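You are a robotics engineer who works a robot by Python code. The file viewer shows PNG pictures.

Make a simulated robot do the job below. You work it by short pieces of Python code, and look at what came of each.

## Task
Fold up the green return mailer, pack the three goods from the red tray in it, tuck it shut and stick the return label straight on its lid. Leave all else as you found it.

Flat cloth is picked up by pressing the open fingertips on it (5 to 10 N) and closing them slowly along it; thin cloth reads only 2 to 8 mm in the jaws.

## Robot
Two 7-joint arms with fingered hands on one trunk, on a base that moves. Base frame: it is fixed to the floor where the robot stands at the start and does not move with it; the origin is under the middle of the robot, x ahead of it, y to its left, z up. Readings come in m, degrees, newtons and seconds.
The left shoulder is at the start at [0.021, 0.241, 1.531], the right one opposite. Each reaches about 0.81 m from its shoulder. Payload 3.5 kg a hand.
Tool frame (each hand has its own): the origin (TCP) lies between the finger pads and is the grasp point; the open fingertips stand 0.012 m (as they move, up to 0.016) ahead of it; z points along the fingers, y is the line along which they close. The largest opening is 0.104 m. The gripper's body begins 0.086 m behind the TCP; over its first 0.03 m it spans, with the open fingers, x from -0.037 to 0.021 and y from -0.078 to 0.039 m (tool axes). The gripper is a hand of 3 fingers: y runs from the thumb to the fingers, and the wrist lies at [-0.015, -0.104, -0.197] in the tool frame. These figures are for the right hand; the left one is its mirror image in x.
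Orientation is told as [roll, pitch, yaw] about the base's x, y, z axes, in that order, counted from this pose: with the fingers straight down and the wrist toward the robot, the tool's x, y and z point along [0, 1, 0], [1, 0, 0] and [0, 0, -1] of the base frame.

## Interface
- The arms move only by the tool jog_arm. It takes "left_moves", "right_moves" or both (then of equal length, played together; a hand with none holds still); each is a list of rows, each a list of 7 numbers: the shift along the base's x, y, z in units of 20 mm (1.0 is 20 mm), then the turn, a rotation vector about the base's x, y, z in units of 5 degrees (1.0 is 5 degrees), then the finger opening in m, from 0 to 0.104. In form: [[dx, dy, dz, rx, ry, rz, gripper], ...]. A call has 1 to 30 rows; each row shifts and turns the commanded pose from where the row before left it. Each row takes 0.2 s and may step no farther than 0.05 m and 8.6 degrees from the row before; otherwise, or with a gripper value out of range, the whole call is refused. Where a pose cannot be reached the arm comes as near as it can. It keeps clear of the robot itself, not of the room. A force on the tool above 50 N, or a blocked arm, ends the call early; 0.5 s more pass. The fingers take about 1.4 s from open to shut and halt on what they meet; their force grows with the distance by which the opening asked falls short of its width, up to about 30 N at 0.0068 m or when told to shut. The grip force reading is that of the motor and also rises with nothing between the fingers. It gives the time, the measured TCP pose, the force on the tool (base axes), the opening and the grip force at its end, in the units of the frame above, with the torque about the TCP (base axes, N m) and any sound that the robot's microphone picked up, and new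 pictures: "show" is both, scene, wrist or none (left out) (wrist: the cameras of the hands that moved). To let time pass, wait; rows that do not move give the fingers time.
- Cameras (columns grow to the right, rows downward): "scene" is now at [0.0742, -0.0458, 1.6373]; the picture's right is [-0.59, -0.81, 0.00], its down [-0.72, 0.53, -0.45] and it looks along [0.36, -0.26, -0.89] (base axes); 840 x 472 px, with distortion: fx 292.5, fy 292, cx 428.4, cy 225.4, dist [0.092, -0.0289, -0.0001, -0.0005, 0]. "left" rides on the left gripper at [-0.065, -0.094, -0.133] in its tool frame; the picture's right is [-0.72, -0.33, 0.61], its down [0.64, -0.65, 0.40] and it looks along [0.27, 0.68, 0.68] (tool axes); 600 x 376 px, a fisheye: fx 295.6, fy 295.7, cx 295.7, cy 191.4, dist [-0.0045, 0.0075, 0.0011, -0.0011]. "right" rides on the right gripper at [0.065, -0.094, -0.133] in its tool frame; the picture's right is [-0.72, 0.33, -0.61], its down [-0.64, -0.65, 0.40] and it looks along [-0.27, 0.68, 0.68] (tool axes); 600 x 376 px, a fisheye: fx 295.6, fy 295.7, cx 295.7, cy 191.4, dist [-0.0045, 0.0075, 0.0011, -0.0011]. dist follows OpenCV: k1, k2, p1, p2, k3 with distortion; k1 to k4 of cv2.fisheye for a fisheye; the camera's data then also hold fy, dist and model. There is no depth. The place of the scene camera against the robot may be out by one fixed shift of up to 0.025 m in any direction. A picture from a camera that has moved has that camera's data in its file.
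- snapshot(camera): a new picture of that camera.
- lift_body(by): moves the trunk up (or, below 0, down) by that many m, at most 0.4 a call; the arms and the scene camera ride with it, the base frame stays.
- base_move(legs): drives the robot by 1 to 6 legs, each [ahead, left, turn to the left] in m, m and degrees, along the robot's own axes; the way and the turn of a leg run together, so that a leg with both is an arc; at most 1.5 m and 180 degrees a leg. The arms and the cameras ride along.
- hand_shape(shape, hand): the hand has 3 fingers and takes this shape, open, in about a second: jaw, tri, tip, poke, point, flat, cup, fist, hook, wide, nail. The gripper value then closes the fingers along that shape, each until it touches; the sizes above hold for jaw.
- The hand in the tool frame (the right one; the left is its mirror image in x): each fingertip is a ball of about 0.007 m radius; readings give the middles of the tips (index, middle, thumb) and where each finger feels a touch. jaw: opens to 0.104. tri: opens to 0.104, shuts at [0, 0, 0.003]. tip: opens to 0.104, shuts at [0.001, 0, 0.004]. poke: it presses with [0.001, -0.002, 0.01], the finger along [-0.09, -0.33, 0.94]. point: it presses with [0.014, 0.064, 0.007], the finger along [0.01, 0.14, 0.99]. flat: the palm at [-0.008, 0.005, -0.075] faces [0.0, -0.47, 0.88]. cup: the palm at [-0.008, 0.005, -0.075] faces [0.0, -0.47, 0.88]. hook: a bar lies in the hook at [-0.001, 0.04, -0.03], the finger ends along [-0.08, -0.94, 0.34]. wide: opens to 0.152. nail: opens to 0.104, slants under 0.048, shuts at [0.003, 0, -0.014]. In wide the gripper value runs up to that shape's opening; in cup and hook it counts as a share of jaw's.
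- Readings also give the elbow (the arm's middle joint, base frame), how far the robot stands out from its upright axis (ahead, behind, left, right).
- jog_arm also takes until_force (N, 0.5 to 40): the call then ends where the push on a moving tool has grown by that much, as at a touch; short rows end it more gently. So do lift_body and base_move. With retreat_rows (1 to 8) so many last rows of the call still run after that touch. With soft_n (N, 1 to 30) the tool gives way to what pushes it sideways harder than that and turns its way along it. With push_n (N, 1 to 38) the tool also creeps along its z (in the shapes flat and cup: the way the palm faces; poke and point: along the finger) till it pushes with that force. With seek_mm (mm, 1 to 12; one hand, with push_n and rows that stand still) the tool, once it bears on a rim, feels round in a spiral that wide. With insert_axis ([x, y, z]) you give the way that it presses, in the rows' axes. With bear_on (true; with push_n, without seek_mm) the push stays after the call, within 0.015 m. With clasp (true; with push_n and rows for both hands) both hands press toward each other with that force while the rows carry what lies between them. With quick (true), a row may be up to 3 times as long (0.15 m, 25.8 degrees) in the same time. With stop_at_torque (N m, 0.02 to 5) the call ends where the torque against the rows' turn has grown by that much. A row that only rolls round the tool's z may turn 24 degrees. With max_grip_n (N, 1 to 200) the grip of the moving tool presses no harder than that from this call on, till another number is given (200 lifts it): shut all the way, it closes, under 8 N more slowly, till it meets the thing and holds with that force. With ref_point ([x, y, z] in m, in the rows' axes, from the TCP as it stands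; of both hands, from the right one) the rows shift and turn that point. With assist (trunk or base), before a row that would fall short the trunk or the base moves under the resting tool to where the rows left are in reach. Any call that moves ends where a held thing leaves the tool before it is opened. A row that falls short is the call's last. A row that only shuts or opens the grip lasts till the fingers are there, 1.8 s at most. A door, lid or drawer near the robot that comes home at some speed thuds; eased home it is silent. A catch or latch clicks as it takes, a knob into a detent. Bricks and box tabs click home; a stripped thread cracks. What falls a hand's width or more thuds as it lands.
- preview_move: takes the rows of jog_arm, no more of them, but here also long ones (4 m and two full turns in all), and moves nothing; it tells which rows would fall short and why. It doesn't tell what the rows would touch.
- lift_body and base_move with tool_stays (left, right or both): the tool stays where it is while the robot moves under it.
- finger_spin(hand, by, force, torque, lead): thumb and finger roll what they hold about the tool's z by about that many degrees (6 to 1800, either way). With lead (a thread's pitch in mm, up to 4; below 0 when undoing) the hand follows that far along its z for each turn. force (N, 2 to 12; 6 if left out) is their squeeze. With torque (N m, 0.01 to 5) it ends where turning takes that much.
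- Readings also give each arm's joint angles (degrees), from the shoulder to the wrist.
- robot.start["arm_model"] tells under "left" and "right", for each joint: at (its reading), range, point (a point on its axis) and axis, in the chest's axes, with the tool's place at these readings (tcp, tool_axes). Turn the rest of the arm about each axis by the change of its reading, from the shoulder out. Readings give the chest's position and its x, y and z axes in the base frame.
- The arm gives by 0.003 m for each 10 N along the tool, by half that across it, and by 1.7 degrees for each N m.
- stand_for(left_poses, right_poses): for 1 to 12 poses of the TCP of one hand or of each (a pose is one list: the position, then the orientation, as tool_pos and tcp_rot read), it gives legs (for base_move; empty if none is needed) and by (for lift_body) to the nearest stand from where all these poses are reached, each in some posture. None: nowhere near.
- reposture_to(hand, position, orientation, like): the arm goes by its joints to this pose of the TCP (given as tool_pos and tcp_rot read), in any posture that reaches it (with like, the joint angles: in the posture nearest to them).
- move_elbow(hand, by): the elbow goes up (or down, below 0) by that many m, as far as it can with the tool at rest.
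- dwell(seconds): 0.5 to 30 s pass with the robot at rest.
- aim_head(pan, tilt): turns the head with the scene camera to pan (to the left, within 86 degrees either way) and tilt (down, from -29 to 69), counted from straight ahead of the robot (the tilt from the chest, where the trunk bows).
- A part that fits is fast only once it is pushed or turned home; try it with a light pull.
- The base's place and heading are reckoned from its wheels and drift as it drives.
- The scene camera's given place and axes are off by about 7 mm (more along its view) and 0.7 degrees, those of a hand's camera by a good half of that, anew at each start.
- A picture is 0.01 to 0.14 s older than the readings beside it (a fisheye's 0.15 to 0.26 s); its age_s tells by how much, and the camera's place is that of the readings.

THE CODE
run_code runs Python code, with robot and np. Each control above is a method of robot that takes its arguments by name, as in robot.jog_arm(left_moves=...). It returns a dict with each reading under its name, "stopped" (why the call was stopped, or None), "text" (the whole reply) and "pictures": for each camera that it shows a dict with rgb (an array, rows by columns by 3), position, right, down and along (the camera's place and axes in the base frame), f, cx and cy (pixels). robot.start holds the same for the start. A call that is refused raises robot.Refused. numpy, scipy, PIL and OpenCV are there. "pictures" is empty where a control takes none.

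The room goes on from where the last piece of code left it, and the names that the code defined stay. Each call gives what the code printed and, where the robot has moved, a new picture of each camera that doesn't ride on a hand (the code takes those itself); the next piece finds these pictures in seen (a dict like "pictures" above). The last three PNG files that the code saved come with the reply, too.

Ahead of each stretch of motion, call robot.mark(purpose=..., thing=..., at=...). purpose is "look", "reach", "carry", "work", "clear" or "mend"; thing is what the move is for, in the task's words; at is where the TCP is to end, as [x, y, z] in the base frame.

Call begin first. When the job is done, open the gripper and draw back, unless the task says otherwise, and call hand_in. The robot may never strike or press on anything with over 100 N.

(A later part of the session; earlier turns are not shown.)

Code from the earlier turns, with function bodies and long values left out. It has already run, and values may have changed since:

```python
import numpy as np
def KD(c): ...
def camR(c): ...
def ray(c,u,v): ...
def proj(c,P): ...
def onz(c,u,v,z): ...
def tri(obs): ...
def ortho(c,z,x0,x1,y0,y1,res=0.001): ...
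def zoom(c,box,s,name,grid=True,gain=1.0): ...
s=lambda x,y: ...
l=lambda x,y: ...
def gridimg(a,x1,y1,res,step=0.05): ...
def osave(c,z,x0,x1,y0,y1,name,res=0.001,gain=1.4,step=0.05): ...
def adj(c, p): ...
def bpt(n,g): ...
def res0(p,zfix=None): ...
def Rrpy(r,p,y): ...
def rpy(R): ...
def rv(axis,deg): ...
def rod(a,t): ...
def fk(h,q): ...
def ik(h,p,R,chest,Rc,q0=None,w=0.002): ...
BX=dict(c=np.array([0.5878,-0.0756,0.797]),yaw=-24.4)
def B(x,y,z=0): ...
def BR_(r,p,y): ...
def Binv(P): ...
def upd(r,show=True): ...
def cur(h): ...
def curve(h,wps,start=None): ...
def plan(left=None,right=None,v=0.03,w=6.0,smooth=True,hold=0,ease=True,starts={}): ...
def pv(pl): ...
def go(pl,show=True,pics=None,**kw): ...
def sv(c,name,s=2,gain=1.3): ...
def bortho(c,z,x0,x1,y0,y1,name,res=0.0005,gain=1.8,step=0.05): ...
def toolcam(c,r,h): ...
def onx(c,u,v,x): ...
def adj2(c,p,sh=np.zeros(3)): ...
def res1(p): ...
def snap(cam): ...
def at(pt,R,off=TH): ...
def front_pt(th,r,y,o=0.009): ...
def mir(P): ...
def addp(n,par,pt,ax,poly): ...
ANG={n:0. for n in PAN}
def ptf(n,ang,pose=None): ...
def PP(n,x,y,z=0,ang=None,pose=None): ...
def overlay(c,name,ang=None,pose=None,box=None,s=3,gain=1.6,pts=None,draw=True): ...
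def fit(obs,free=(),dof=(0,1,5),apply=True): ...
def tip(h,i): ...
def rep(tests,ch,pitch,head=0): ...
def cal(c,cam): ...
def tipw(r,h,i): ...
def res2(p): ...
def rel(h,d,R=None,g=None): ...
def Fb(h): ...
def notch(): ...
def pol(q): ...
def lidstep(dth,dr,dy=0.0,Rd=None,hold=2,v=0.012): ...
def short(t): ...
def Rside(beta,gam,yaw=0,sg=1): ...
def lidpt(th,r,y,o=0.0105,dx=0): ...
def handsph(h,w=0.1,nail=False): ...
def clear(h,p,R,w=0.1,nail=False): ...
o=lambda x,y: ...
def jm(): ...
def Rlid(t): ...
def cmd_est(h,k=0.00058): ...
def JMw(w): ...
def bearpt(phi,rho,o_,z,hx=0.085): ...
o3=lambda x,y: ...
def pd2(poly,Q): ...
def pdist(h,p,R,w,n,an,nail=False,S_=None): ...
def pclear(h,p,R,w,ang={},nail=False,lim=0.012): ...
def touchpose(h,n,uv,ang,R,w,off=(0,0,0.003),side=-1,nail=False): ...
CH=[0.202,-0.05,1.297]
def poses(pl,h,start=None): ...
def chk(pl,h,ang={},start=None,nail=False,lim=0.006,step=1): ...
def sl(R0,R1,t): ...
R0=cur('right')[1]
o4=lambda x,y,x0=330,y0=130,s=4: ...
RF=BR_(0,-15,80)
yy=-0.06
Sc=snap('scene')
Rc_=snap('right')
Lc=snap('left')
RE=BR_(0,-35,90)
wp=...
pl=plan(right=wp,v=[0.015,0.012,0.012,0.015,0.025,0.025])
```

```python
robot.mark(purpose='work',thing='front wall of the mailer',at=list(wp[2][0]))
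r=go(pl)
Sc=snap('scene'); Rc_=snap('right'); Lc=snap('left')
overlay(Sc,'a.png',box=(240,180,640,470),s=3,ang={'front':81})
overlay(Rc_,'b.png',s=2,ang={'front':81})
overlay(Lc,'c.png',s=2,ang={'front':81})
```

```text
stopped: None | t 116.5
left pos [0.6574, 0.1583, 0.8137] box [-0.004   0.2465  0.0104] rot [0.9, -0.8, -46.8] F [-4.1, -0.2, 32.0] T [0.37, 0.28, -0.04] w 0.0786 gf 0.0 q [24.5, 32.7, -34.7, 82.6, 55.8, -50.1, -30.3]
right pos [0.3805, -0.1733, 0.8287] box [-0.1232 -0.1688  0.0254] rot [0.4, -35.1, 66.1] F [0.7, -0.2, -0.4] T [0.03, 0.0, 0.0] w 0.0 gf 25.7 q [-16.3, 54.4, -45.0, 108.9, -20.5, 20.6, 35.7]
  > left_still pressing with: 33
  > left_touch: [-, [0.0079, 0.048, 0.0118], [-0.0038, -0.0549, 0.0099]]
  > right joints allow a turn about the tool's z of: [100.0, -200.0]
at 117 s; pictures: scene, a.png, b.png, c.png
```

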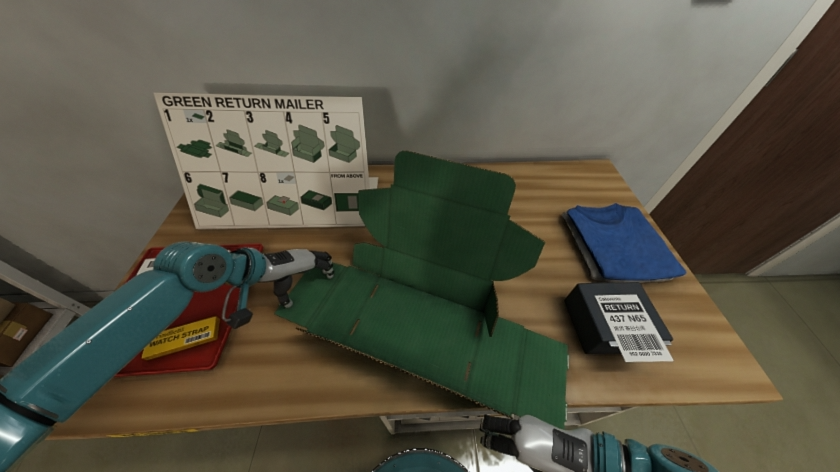

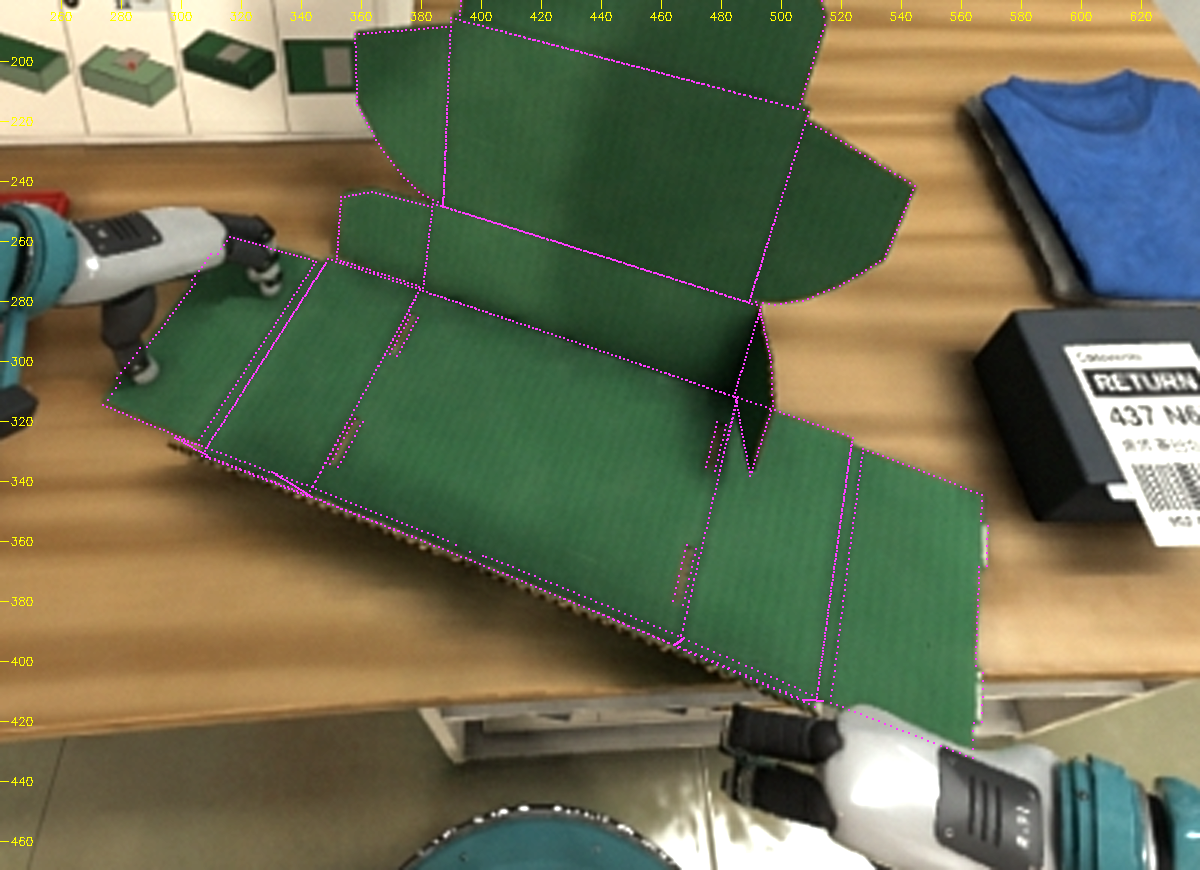

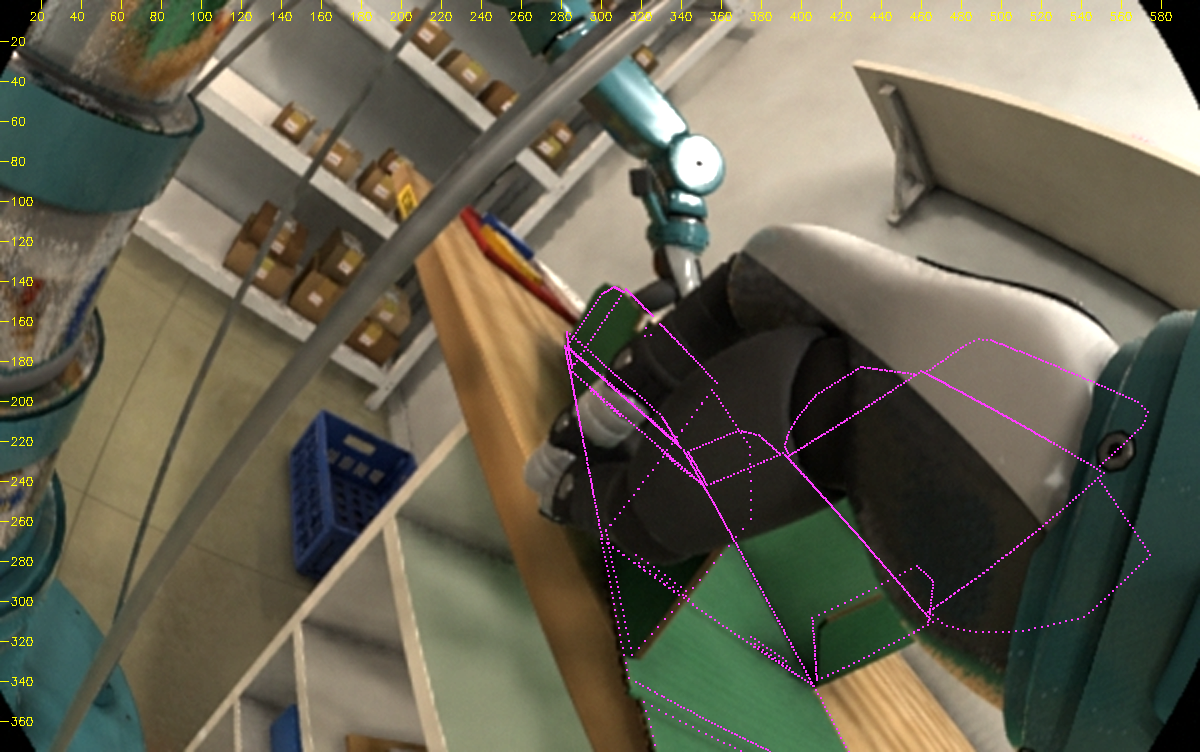

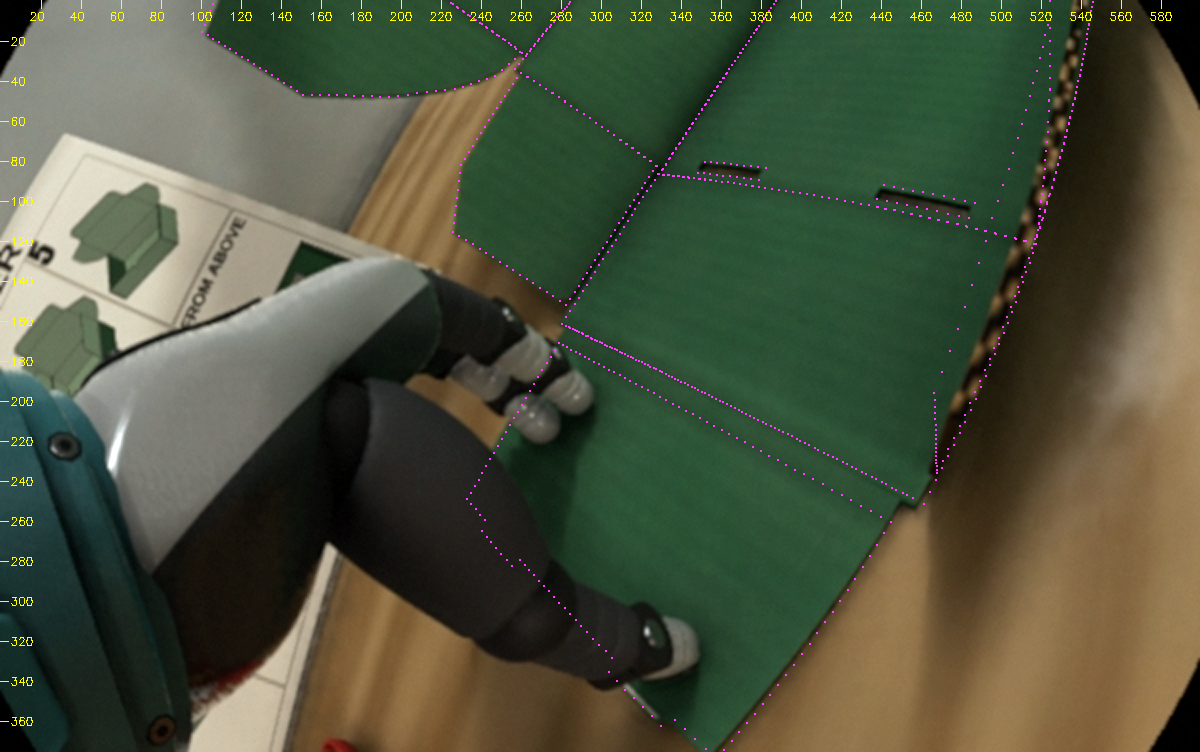

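```python
ANG['front']=79
wp=[]
for ph,fw,hh in [(0,80,0.026),(25,86,0.024),(50,86,0.023),(75,84,0.022),(100,82,0.021),(122,80,0.02),(143,79,0.02)]:
    an={'front':fw,'feR':ph}
    p=touchpose('right','feR',(-0.0785-hh,-0.119-0.052),an,RE,0.0,off=(-0.002,0.007,0.003))
    p[2]=max(p[2],BX['c'][2]+0.021)
    wp.append((p,RE,0.0)); print(ph,np.round(Binv(p),3),pclear('right',p,RE,0,an))
pl=plan(right=wp,v=0.013,hold=1); pv(pl)
robot.mark(purpose='work',thing='front right ear of the mailer',at=list(wp[-1][0]))
r=go(pl)
Sc=snap('scene'); Rc_=snap('right'); Lc=snap('left')
overlay(Sc,'a.png',box=(240,180,640,470),s=3,ang={'feR':143})
overlay(Rc_,'b.png',s=2,ang={'feR':143})
overlay(Lc,'c.png',s=2,ang={'feR':143})
```

```text
0 [-0.112 -0.178  0.021] {'feR': (0.0006, 55), 'table': 0.021}
25 [-0.077 -0.182  0.023] {'feR': (-0.0, 57), 'outR': (0.0091, 40), 'table': 0.011}
50 [-0.052 -0.172  0.023] {'feR': (0.0, 60), 'outR': (0.0098, 40), 'table': 0.012}
75 [-0.036 -0.151  0.025] {'feR': (0.0, 60), 'outR': (0.0116, 40), 'table': 0.014}
100 [-0.031 -0.128  0.027] {'feR': (0.0, 50), 'table': 0.015}
122 [-0.033 -0.11   0.027] {'feR': (0.0, 50), 'table': 0.016}
143 [-0.041 -0.094  0.026] {'feR': (-0.0, 50), 'table': 0.015}
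15 rows: every row is in reach
right fingertips at the last pose, as now bent (base frame): [[0.481, -0.131, 0.827], [0.495, -0.138, 0.828], [0.485, -0.138, 0.827]]
stopped: None | t 120.4
left pos [0.6594, 0.1559, 0.8147] box [-0.0012  0.2451  0.0114] rot [0.9, -0.9, -46.8] F [-2.9, 0.8, 31.9] T [0.32, 0.27, -0.12] w 0.0786 gf 0.0 q [24.5, 32.7, -34.7, 82.6, 55.9, -50.0, -30.5]
right pos [0.4833, -0.139, 0.8286] box [-0.043  -0.0959  0.0253] rot [-0.1, -35.2, 66.1] F [1.0, -1.6, 1.0] T [0.0, 0.0, 0.04] w 0.0 gf 25.7 q [9.2, 48.3, -58.9, 100.2, -25.3, 16.4, 51.2]
  > left_still pressing with: 33
  > left_touch: [-, [0.0069, 0.0482, 0.0122], [-0.0042, -0.0532, 0.01]]
  > right joints allow a turn about the tool's z of: [100.0, -240.0]
at 120 s; pictures: scene, a.png, b.png, c.png
```

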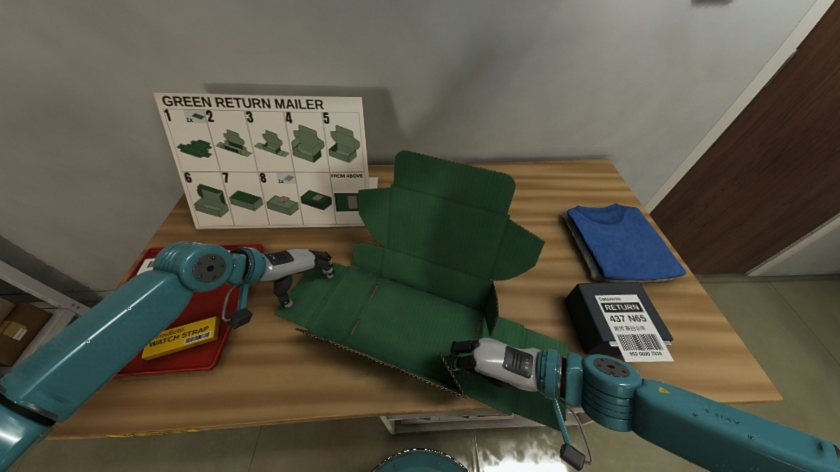

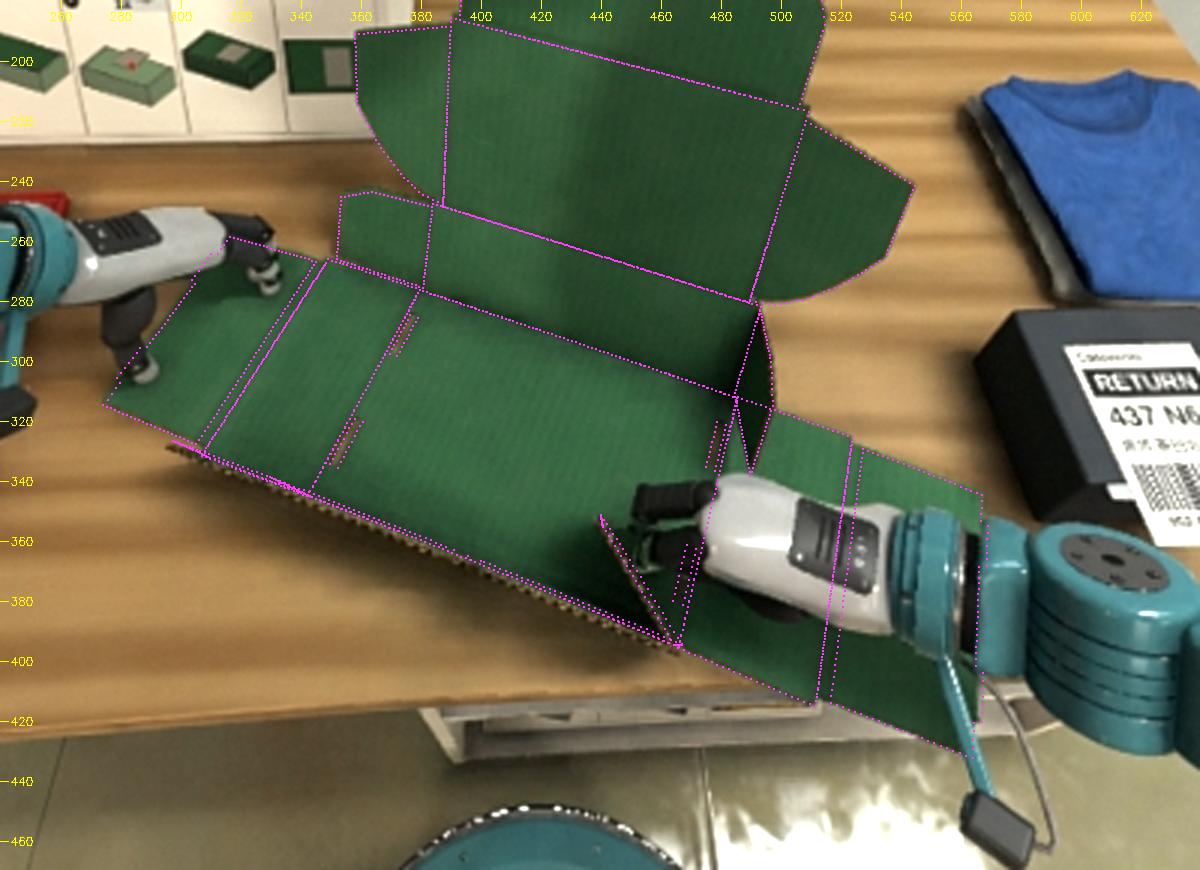

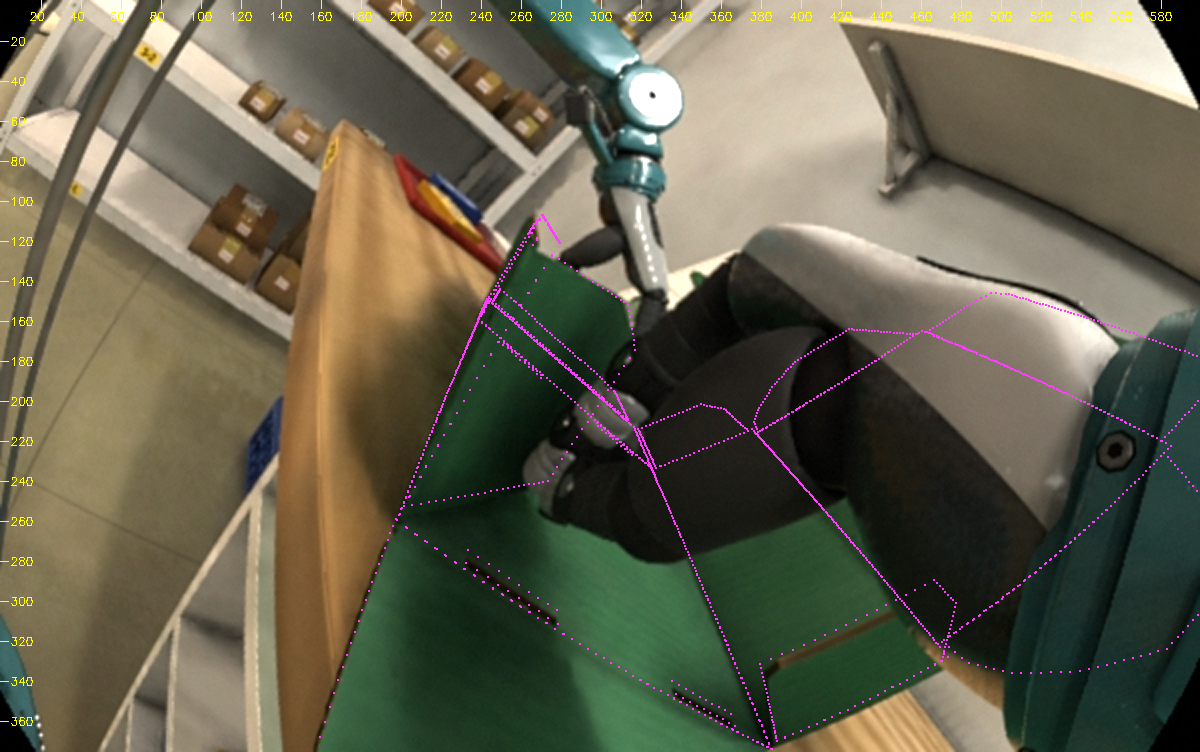

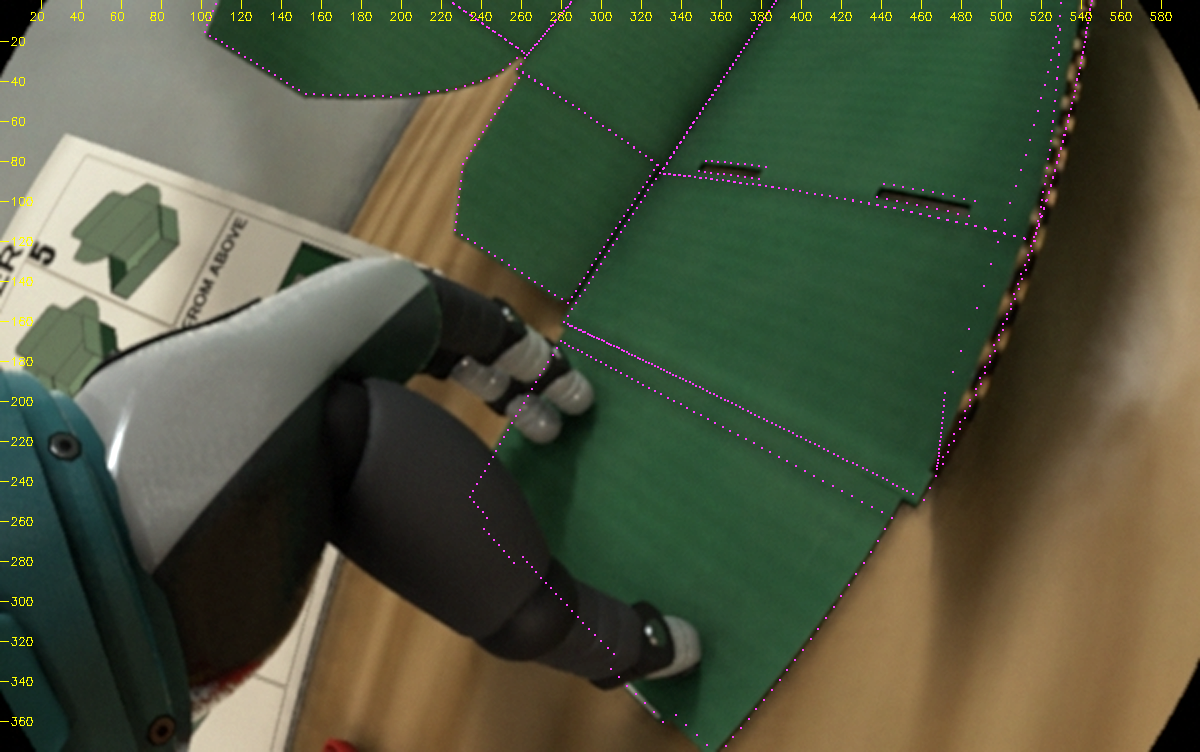

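```python
ANG.update(front=77,feR=138)
p1=B(-0.036,-0.093,0.017); p2=B(-0.036,-0.093,0.002)
pl=plan(right=[(p1,RE,0.0),(p2,RE,0.0)],v=[0.005,0.0025],ease=False,smooth=False)
robot.mark(purpose='work',thing='green return mailer (hold the base down)',at=list(B(-0.036,-0.093,0.011)))
r=go(pl,until_force=22); print(Fb('right'))
r=upd(robot.dwell(seconds=0.5)) if False else r
JL=lambda w:JMw(w)*[-1,1,1]
T=[]
print('back ear')
for ph,bw,hh,rho,yw in [(0,64,0.052,0.042,0),(0,86,0.052,0.042,0),(30,86,0.046,0.045,0),(60,84,0.036,0.05,3),(90,82,0.027,0.052,6),(120,80,0.022,0.052,12),(143,79,0.021,0.052,18)]:
    an={'back':bw,'beL':ph}; R=Rside(50,0,yw,-1)
    p=touchpose('left','beL',(0.0785+hh,0.119+rho),an,R,0.04,off=JL(0.04)); print(ph,np.round(Binv(p),3),pclear('left',p,R,0.04,an)); T.append((f'b{ph}','left',p,R))
rep([T[0],T[-1]],CH,3.8)
for nm,Rf in [('side',lambda ph:Rside(50,0,10-ph*0.2,-1)),('y-60',lambda ph:BR_(0,-35,-60)),('y-75',lambda ph:BR_(0,-35,-75))]:
    print(nm); T=[]
    for ph,fw,hh in [(0,78,0.026),(50,86,0.024),(100,82,0.022),(143,78,0.02)]:
        an={'front':fw,'feL':ph,'back':80,'beL':77}; R=Rf(ph)
        p=touchpose('left','feL',(-0.0785-hh,0.119+0.052),an,R,0.0,off=(0.002,0.003,0.003)); print(ph,np.round(Binv(p),3),pclear('left',p,R,0.0,an)); T.append((f'f{ph}','left',p,R))
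    rep([T[0],T[-1]],CH,3.8)
```

```text
stopped: None | t 122.7
left pos [0.6589, 0.1557, 0.8145] box [-0.0016  0.2447  0.0112] rot [1.0, -0.7, -46.9] F [-2.7, 0.3, 30.2] T [0.24, 0.18, -0.04] w 0.0788 gf 0.0 q [24.6, 32.6, -34.7, 82.4, 55.8, -50.1, -30.4]
right pos [0.4913, -0.1384, 0.8115] box [-0.0359 -0.0921  0.0082] rot [0.1, -35.1, 66.3] F [-1.9, -5.9, 16.0] T [0.02, 0.07, 0.02] w 0.0 gf 25.3 q [10.7, 45.7, -59.4, 94.6, -25.3, 19.6, 50.8]
  > left_still pressing with: 33
  > left_touch: [-, [0.0083, 0.0487, 0.0123], [-0.0043, -0.0525, 0.0101]]
  > right joints allow a turn about the tool's z of: [100.0, -230.0]
[ 0.649  -6.1643 16.    ]
back ear
0 [0.129 0.161 0.025] {'beL': (-0.008, 38), 'board': 0.019, 'table': 0.01}
0 [0.116 0.161 0.052] {'beL': (-0.0085, 37)}
30 [0.082 0.187 0.049] {'beL': (0.0, 40)}
60 [0.02  0.156 0.044] {'beL': (-0.0, 50)}
90 [0.004 0.132 0.039] {'beL': (0.0, 50)}
120 [0.004 0.101 0.035] {'beL': (-0.0, 50), 'table': 0.021}
143 [0.015 0.078 0.033] {'beL': (-0.0, 50), 'table': 0.019}
   b0 [ 53.  -1.  12.  15.  50. -56. -45.] 0.0 0.1 elbow [0.47 0.19 1.12] wrist [0.7  0.2  0.97]
   b143 [  9.  19. -31.  95.  39. -40.  29.] 0.0 0.0 elbow [0.27 0.28 1.01] wrist [0.52 0.14 0.98]
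side
0 [-0.127  0.171  0.021] {'feL': (0.0001, 45), 'table': 0.007}
50 [-0.054  0.166  0.03 ] {'feL': (0.0, 50), 'table': 0.015}
100 [-0.031  0.126  0.033] {'feL': (-0.0, 50), 'beL': (0.0082, 45), 'table': 0.019}
143 [-0.042  0.089  0.032] {'feL': (0.0, 40), 'beL': (0.0067, 11), 'table': 0.018}
   f0 [-11.  34. -11. 101.  76. -44.  -9.] 0.0 0.0 elbow [0.18 0.36 1.04] wrist [0.45 0.3  0.97]
   f143 [ 15.  17. -20.  82.  70. -70. -23.] 0.0 0.0 elbow [0.31 0.27 1.02] wrist [0.58 0.2  0.98]
y-60
0 [-0.113  0.174  0.021] {'feL': (0.0001, 55), 'table': 0.009}
50 [-0.053  0.166  0.027] {'feL': (0.0, 60), 'table': 0.015}
100 [-0.032  0.129  0.03 ] {'feL': (0.0, 50), 'table': 0.019}
143 [-0.042  0.091  0.03 ] {'feL': (0.0, 50), 'table': 0.018}
   f0 [   6.   28.  -11.   74.  104.  -78. -104.] 0.0 0.0 elbow [0.26 0.33 1.03] wrist [0.52 0.34 0.93]
   f143 [ 11.  17. -15.  76.  92. -71. -95.] 0.0 0.0 elbow [0.29 0.27 1.01] wrist [0.55 0.23 0.93]
y-75
0 [-0.115  0.175  0.02 ] {'feL': (0.0002, 55), 'table': 0.009}
50 [-0.054  0.168  0.027] {'feL': (0.0, 60), 'table': 0.015}
100 [-0.031  0.129  0.03 ] {'feL': (0.0, 50), 'table': 0.019}
143 [-0.041  0.092  0.03 ] {'feL': (0.0, 50), 'table': 0.018}
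   f0 [ 37.  43. -70.  61. -36.  71.  56.] 0.0 0.0 elbow [0.36 0.38 1.1 ] wrist [0.57 0.33 0.93]
   f143 [  21.    9.   -7.   61.   82.  -92. -103.] 0.0 0.0 elbow [0.34 0.23 1.02] wrist [0.61 0.23 0.93]
at 123 s; pictures: scene
```

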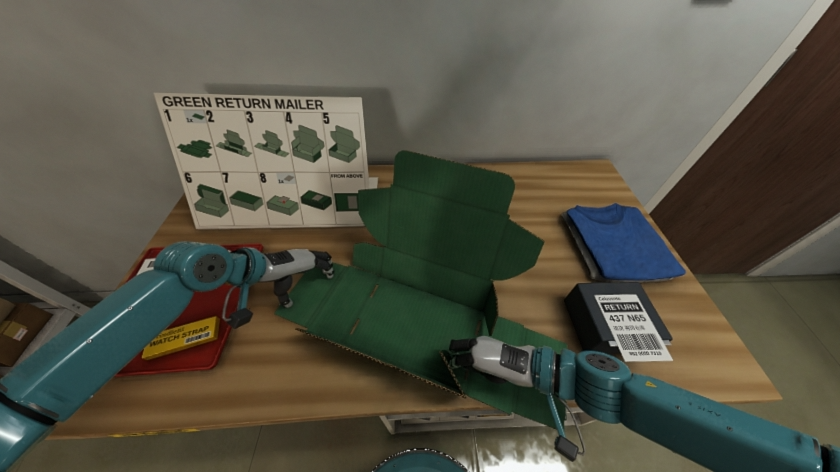

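```python
def touchpose(h,n,uv,ang,R,w,off=(0,0,0.003),side=-1,nail=False,s=0.06):
    an={**ANG,**ang}; Rp,t=ptf(n,an); nrm=Rp[:,2]*side; base=t+Rp@np.array([uv[0],uv[1],-0.00125])-R@np.array(off)
    for _ in range(40):
        d=pdist(h,base+nrm*s,R,w,n,an,nail).min()
        if d<0.0002: break
        s-=d
        if s<-0.03: break
    return base+nrm*s
W=[]
for ph,bw,hh,rho,yw in [(0,64,0.055,0.042,0),(0,76,0.054,0.042,0),(5,87,0.053,0.042,0),(30,87,0.046,0.045,0),(60,84,0.036,0.05,3),(90,82,0.027,0.052,6),(120,80,0.022,0.052,12),(143,79,0.021,0.052,18)]:
    an={'back':bw,'beL':ph}; R=Rside(50,0,yw,-1)
    p=touchpose('left','beL',(0.0785+hh,0.119+rho),an,R,0.04,off=JL(0.04),s=0.02); print(ph,np.round(Binv(p),3),pclear('left',p,R,0.04,an)); W.append((p,R,0.04))
st=cmd_est('left'); R0=cur('left')[1]; RL=W[0][1]
q=Binv(W[0][0])
wp=[(B(0.0,0.247,0.03),R0,0.08),(B(0.05,0.255,0.06),sl(R0,RL,0.6),0.06),(B(q[0]+0.006,0.222,q[2]+0.022),RL,0.042),(B(q[0]+0.007,q[1],q[2]),RL,0.04)]
pl=plan(left=wp,v=[0.02,0.03,0.03,0.025],starts={'left':st}); pv(pl); chk(pl,'left',start=st,lim=0.01)
```

```text
0 [0.087 0.161 0.049] {'beL': (-0.0, 49)}
0 [0.075 0.161 0.054] {'beL': (-0.0, 50)}
5 [0.061 0.162 0.057] {'beL': (0.0, 50)}
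30 [0.043 0.165 0.051] {'beL': (0.0, 50)}
60 [0.02  0.156 0.044] {'beL': (0.0, 50)}
90 [0.004 0.132 0.039] {'beL': (0.0, 50)}
120 [0.004 0.101 0.035] {'beL': (-0.0, 50), 'table': 0.021}
143 [0.015 0.078 0.033] {'beL': (-0.0, 50), 'table': 0.019}
14 rows: every row is in reach
left fingertips at the last pose, as now bent (base frame): [[0.747, 0.019, 0.853], [0.752, 0.029, 0.841], [0.662, 0.062, 0.85]]
   0 [-0.001  0.246  0.005] 0.08 {'topL': (0.0086, 50), 'inL': (-0.0061, 40), 'table': -0.004}
   1 [-0.     0.247  0.024] 0.08 {'table': 0.016}
   12 [0.096 0.175 0.055] 0.04 {'beL': (0.0059, 50)}
   13 [0.094 0.161 0.049] 0.04 {'beL': (0.0065, 50)}
at 123 s; pictures: scene
```

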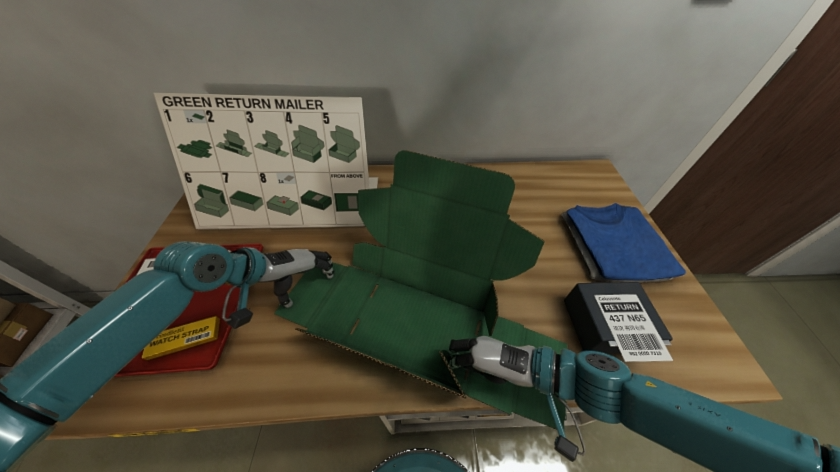

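```python
pl=plan(left=wp[:3],v=[0.02,0.03,0.03],starts={'left':st}); n=len(pl['left_moves'])
pl['right_moves']=[[0,0,-0.075,0,0,0,0.0]]*2+[[0,0,0,0,0,0,0.0]]*(n-2)
robot.mark(purpose='reach',thing='back left ear of the mailer',at=list(wp[3][0]))
r=go(pl); print(Fb('right'), np.round(Binv(wp[2][0]),4), rpy(RL))
Sc=snap('scene'); Lc=snap('left')
overlay(Sc,'a.png',box=(240,130,640,470),s=3)
overlay(Lc,'c.png',s=2)
```

```text
stopped: None | t 126.1
left pos [0.7312, 0.0994, 0.8739] box [0.0873 0.2224 0.0706] rot [-40.7, 0.6, -24.7] F [-0.3, 0.3, -0.4] T [0.0, -0.04, 0.01] w 0.0435 gf 0.1 q [43.0, 17.9, -24.0, 45.3, 81.3, -62.1, -25.4]
right pos [0.4924, -0.1375, 0.8104] box [-0.0353 -0.0908  0.0071] rot [0.2, -35.4, 66.4] F [-3.7, -7.1, 22.8] T [0.04, 0.02, 0.02] w 0.0 gf 5.2 q [10.3, 45.5, -59.0, 94.2, -25.2, 20.3, 50.4]
  > right_touch: [-, -, [0.0016, 0.0027, 0.0062]]
  > left joints allow a turn about the tool's z of: [10.0, -100.0]
  > right joints allow a turn about the tool's z of: [100.0, -230.0]
[-0.5118 -7.9899 22.8   ] [0.0926 0.222  0.0707] [-40.       0.     -23.8602]
at 126 s; pictures: scene, a.png, c.png
```

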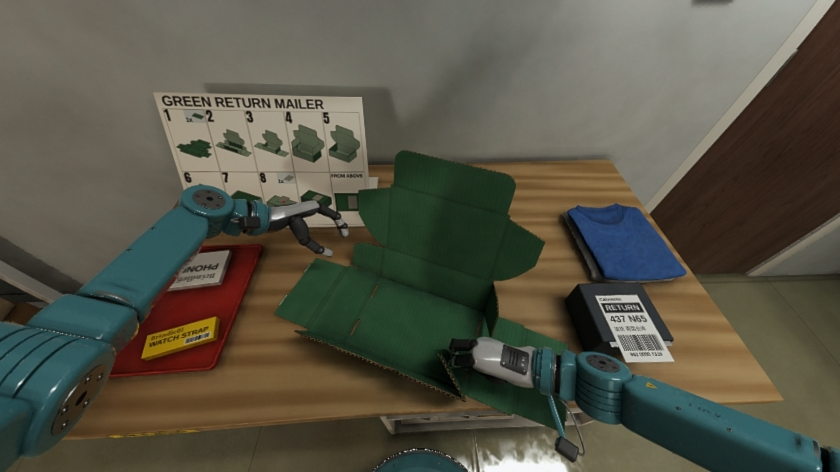

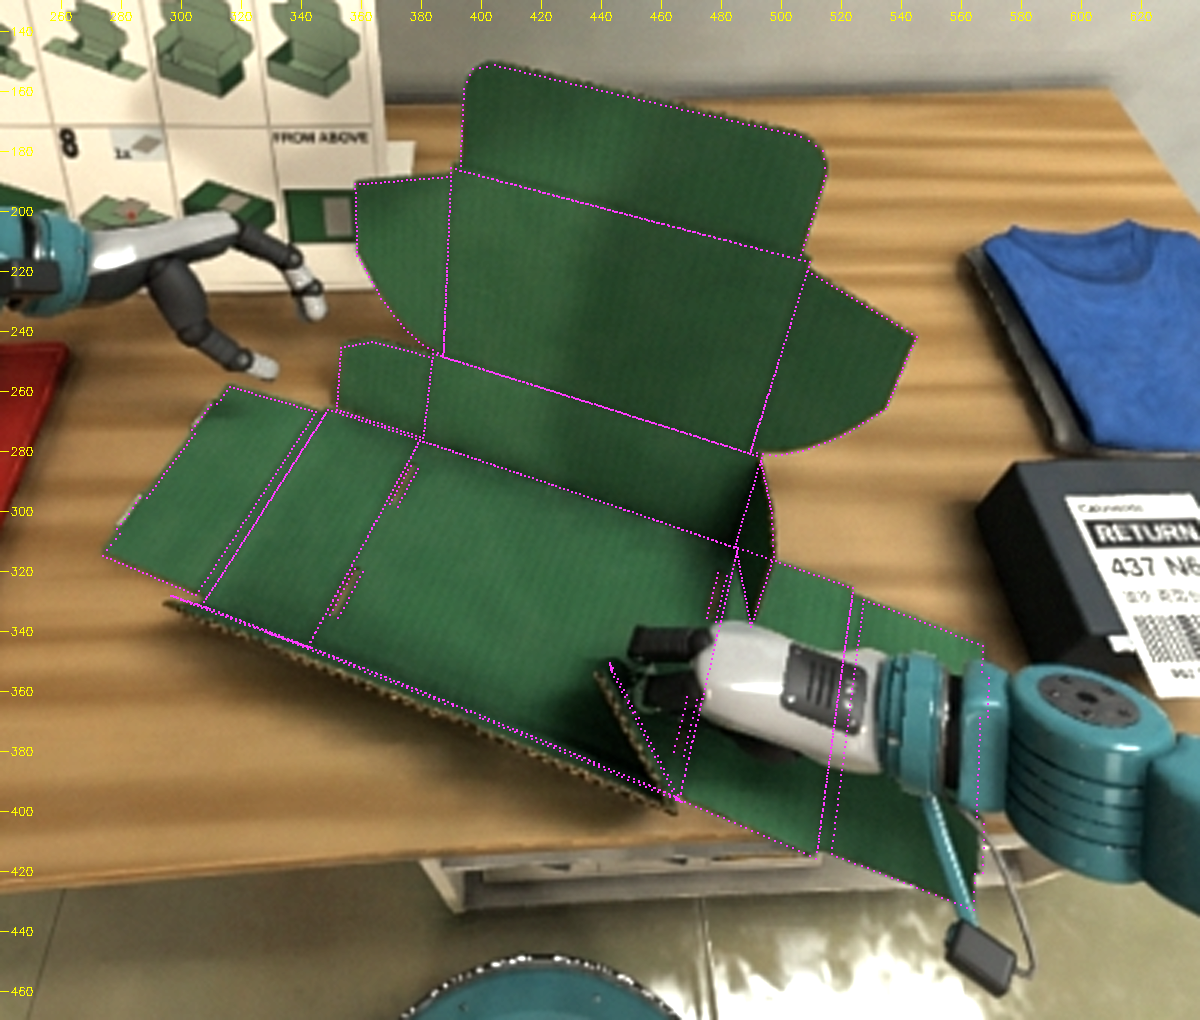

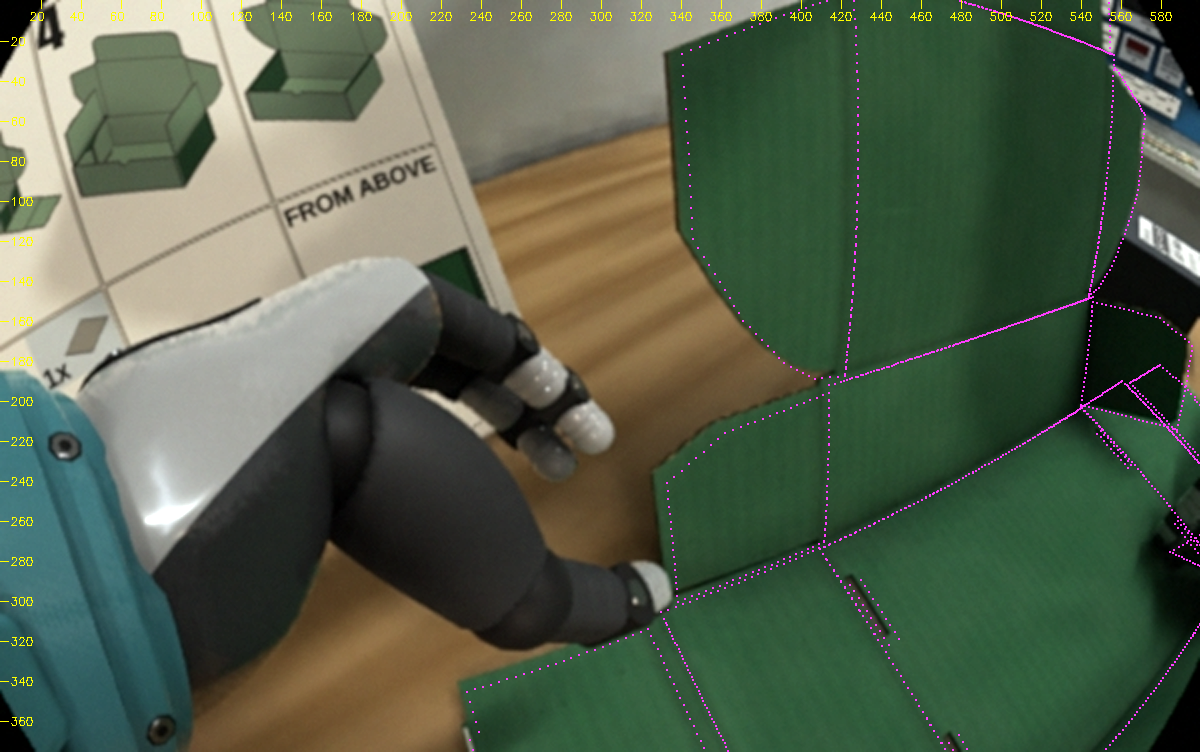

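```python
wp=[(B(q[0]+0.011,0.2,q[2]+0.018),RL,0.04),(B(q[0]+0.011,q[1]+0.004,q[2]+0.002),RL,0.04)]+W[1:]
pl=plan(left=wp,v=[0.018,0.018]+[0.013]*7,hold=1); pv(pl)
robot.mark(purpose='work',thing='back left ear of the mailer',at=list(wp[-1][0]))
r=go(pl); print(Fb('left'),Fb('right'))
Sc=snap('scene'); Lc=snap('left')
overlay(Sc,'a.png',box=(240,130,640,470),s=3,ang={'back':79,'beL':143})
overlay(Lc,'c.png',s=2,ang={'back':79,'beL':143})
```

```text
19 rows: every row is in reach
left fingertips at the last pose, as now bent (base frame): [[0.632, -0.014, 0.838], [0.635, -0.001, 0.827], [0.577, -0.003, 0.834]]
stopped: None | t 130.1
left pos [0.6049, -0.0038, 0.8357] box [0.0135 0.077  0.0324] rot [-40.1, -0.1, -5.8] F [-0.6, 0.9, 1.1] T [0.03, -0.02, 0.02] w 0.0402 gf 0.1 q [6.1, 15.1, -25.0, 94.7, 39.3, -42.6, 22.5]
right pos [0.4924, -0.1373, 0.8104] box [-0.0354 -0.0906  0.0071] rot [0.1, -35.4, 66.4] F [-3.8, -7.4, 21.9] T [0.1, -0.01, 0.02] w 0.0 gf 4.7 q [10.3, 45.5, -59.0, 94.1, -25.2, 20.4, 50.3]
  > left_touch: [[-0.0101, 0.0297, 0.0114], -, -]
  > right_touch: [-, -, [0.0019, 0.0022, 0.0061]]
  > left joints allow a turn about the tool's z of: [20.0, -40.0]
[-0.9128  0.5804  1.1   ] [-0.4819 -8.3047 21.9   ]
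at 130 s; pictures: scene, a.png, c.png
```

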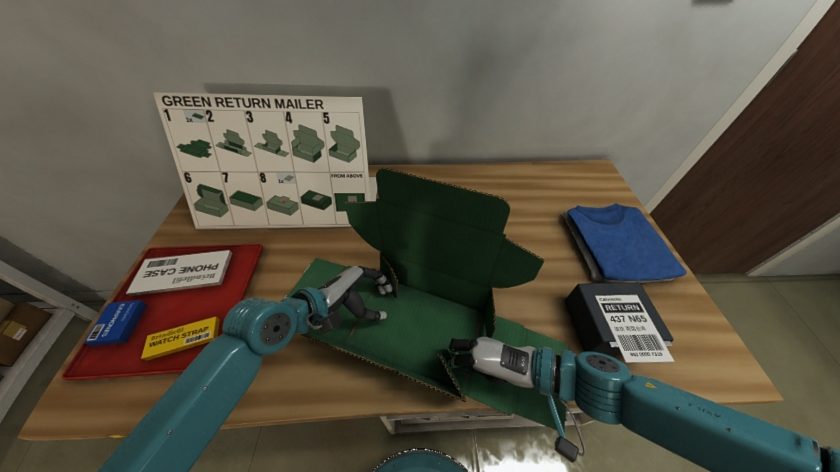

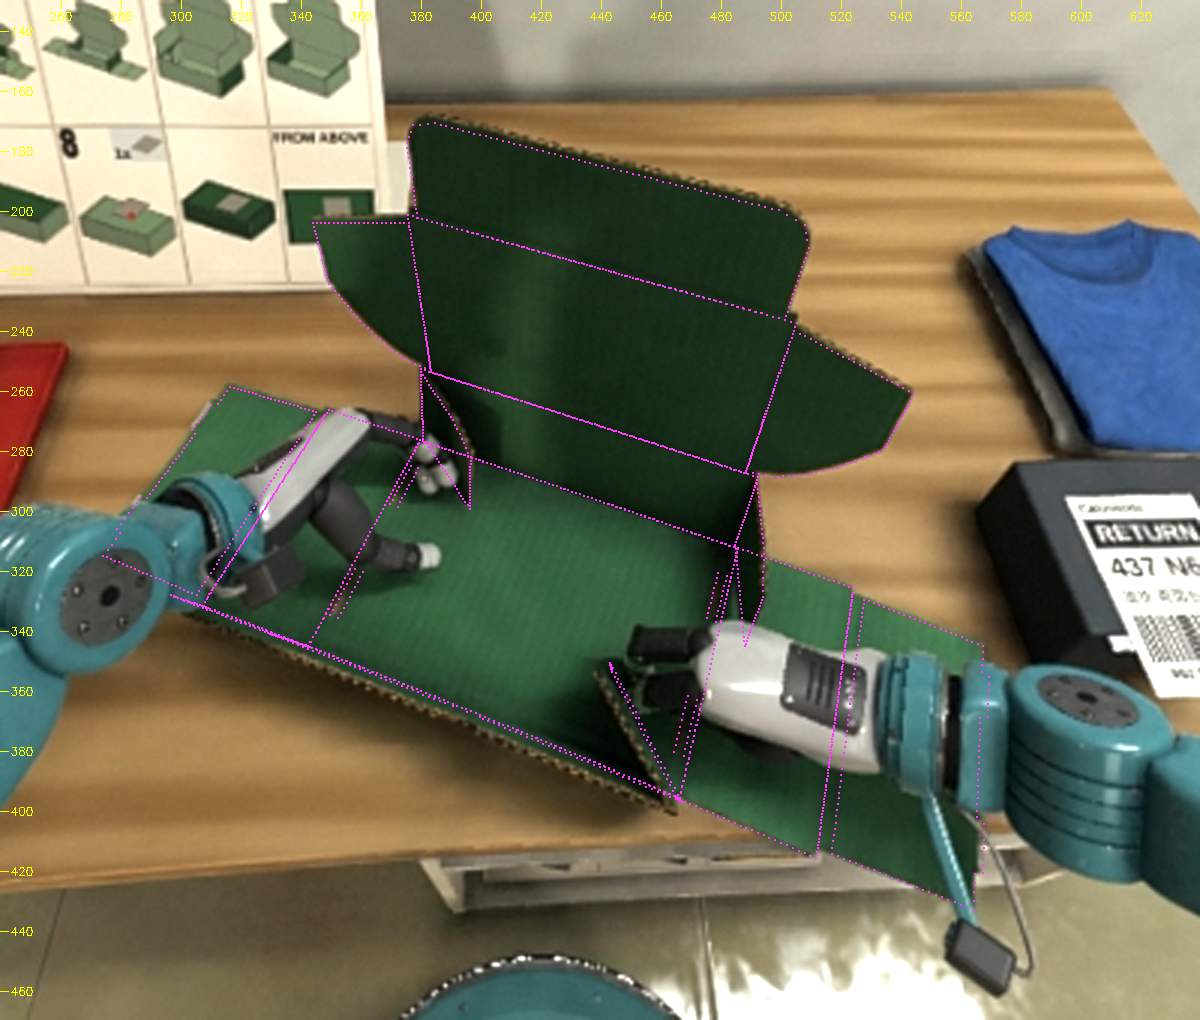

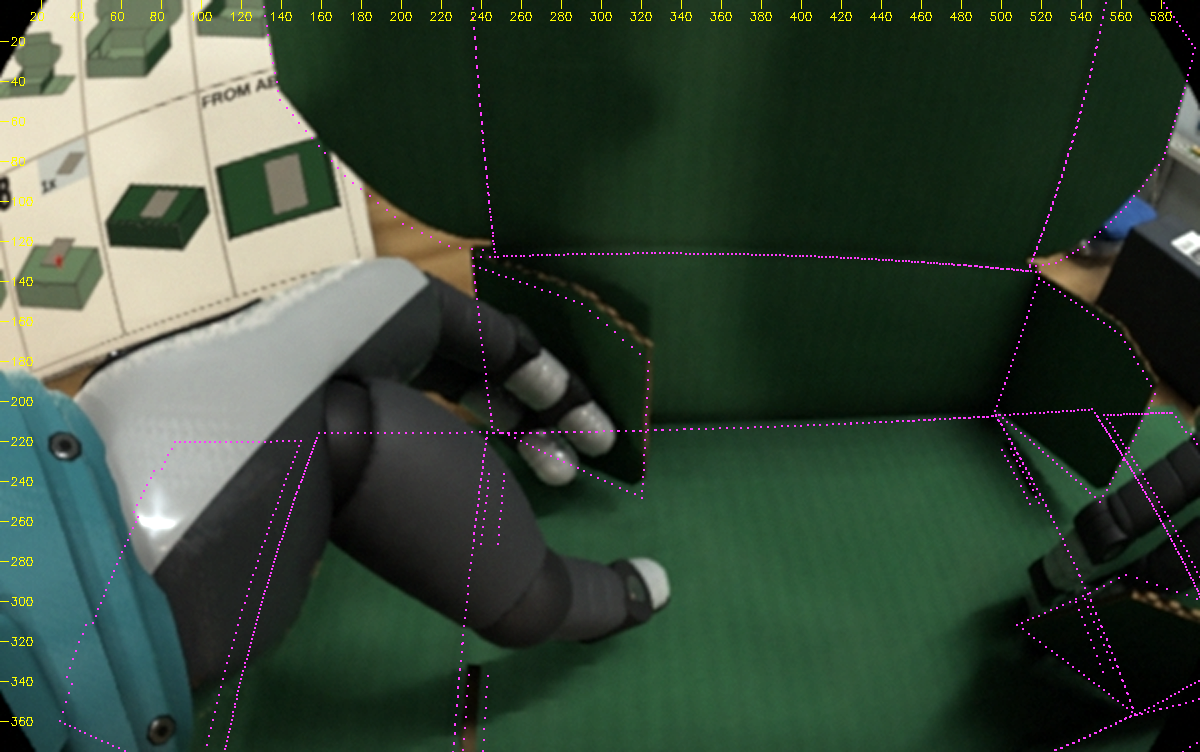

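```python
S_goods=Sc
ANG.update(back=78,beL=77,front=74)
W=[]
for ph,fw,hh in [(0,74,0.028),(20,82,0.027),(50,83,0.025),(75,82,0.024),(100,80,0.022),(122,77,0.021),(143,75,0.02)]:
    an={'front':fw,'feL':ph}; R=Rside(50,0,8-ph*0.18,-1)
    p=touchpose('left','feL',(-0.0785-hh,0.119+0.052),an,R,0.0,off=(0.002,0.003,0.003)); p[2]=max(p[2],BX['c'][2]+0.025)
    print(ph,np.round(Binv(p),3),pclear('left',p,R,0.0,an)); W.append((p,R,0.0))
R0=cur('left')[1]; RL=W[0][1]; q=Binv(W[0][0])
wp=[(B(-0.012,0.10,0.036),R0,0.028),(B(-0.035,0.16,0.05),sl(R0,RL,0.3),0.008),(B(-0.075,0.215,0.05),sl(R0,RL,0.6),0.0),(B(-0.13,0.215,0.04),RL,0.0),(B(q[0]-0.008,0.18,0.028),RL,0.0)]
pl=plan(left=wp,v=[0.013,0.025,0.03,0.03,0.025]); chk(pl,'left',lim=0.008)
pl=plan(left=wp+W[1:],v=[0.013,0.025,0.03,0.03,0.025]+[0.013]*6,hold=1); pv(pl)
```

```text
0 [-0.131  0.171  0.025] {'feL': (-0.0001, 45), 'table': 0.011}
20 [-0.093  0.177  0.029] {'feL': (0.0001, 47), 'table': 0.015}
50 [-0.056  0.166  0.032] {'feL': (-0.0, 50), 'table': 0.018}
75 [-0.039  0.149  0.034] {'feL': (-0.0, 50), 'table': 0.02}
100 [-0.032  0.126  0.035] {'feL': (-0.0, 50), 'beL': (0.0112, 45), 'table': 0.021}
122 [-0.036  0.104  0.036] {'feL': (-0.0, 40), 'beL': (0.0082, 54)}
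143 [-0.044  0.089  0.034] {'feL': (0.0, 40), 'beL': (0.0107, 11), 'table': 0.02}
   0 [0.008 0.078 0.033] 0.038 {'beL': (-0.0089, 53)}
   1 [-0.002  0.086  0.034] 0.033 {'beL': (-0.009, 54)}
   2 [-0.011  0.098  0.036] 0.029 {'beL': (-0.0048, 55)}
   3 [-0.018  0.115  0.04 ] 0.022 {'beL': (0.0034, 47)}
   10 [-0.14   0.195  0.032] 0.0 {'table': 0.018}
   11 [-0.139  0.18   0.028] 0.0 {'table': 0.014}
27 rows: every row is in reach
left fingertips at the last pose, as now bent (base frame): [[0.574, 0.007, 0.839], [0.582, 0.017, 0.828], [0.536, 0.047, 0.836]]
at 130 s; pictures: scene
```

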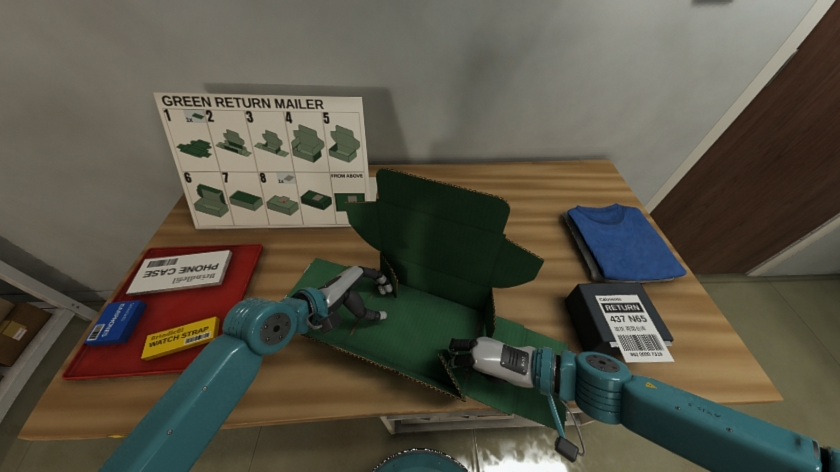

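```python
robot.mark(purpose='work',thing='front left ear of the mailer',at=list(W[-1][0]))
r=go(pl); print(Fb('left'),Fb('right'))
Sc=snap('scene'); Lc=snap('left')
overlay(Sc,'a.png',box=(240,130,640,470),s=3,ang={'feL':143})
overlay(Lc,'c.png',s=2,ang={'feL':143})
```

```text
stopped: None | t 135.6
left pos [0.5598, 0.0304, 0.8368] box [-0.0416  0.09    0.0335] rot [-39.5, -0.1, -41.5] F [0.9, 0.5, 0.1] T [-0.02, 0.01, 0.01] w 0.0001 gf 29.7 q [19.5, 26.2, -33.2, 83.2, 79.6, -59.6, -18.7]
right pos [0.4926, -0.1372, 0.8103] box [-0.0352 -0.0905  0.007 ] rot [0.1, -35.4, 66.4] F [-2.7, -5.9, 21.2] T [0.08, -0.03, 0.02] w 0.0 gf 5.2 q [10.3, 45.5, -59.0, 94.1, -25.2, 20.4, 50.3]
  > right_touch: [-, -, [0.0018, 0.0031, 0.0061]]
  > left joints allow a turn about the tool's z of: [60.0, -170.0]
[0.6208 0.8213 0.1   ] [-0.0827 -6.4879 21.2   ]
at 136 s; pictures: scene, a.png, c.png
```

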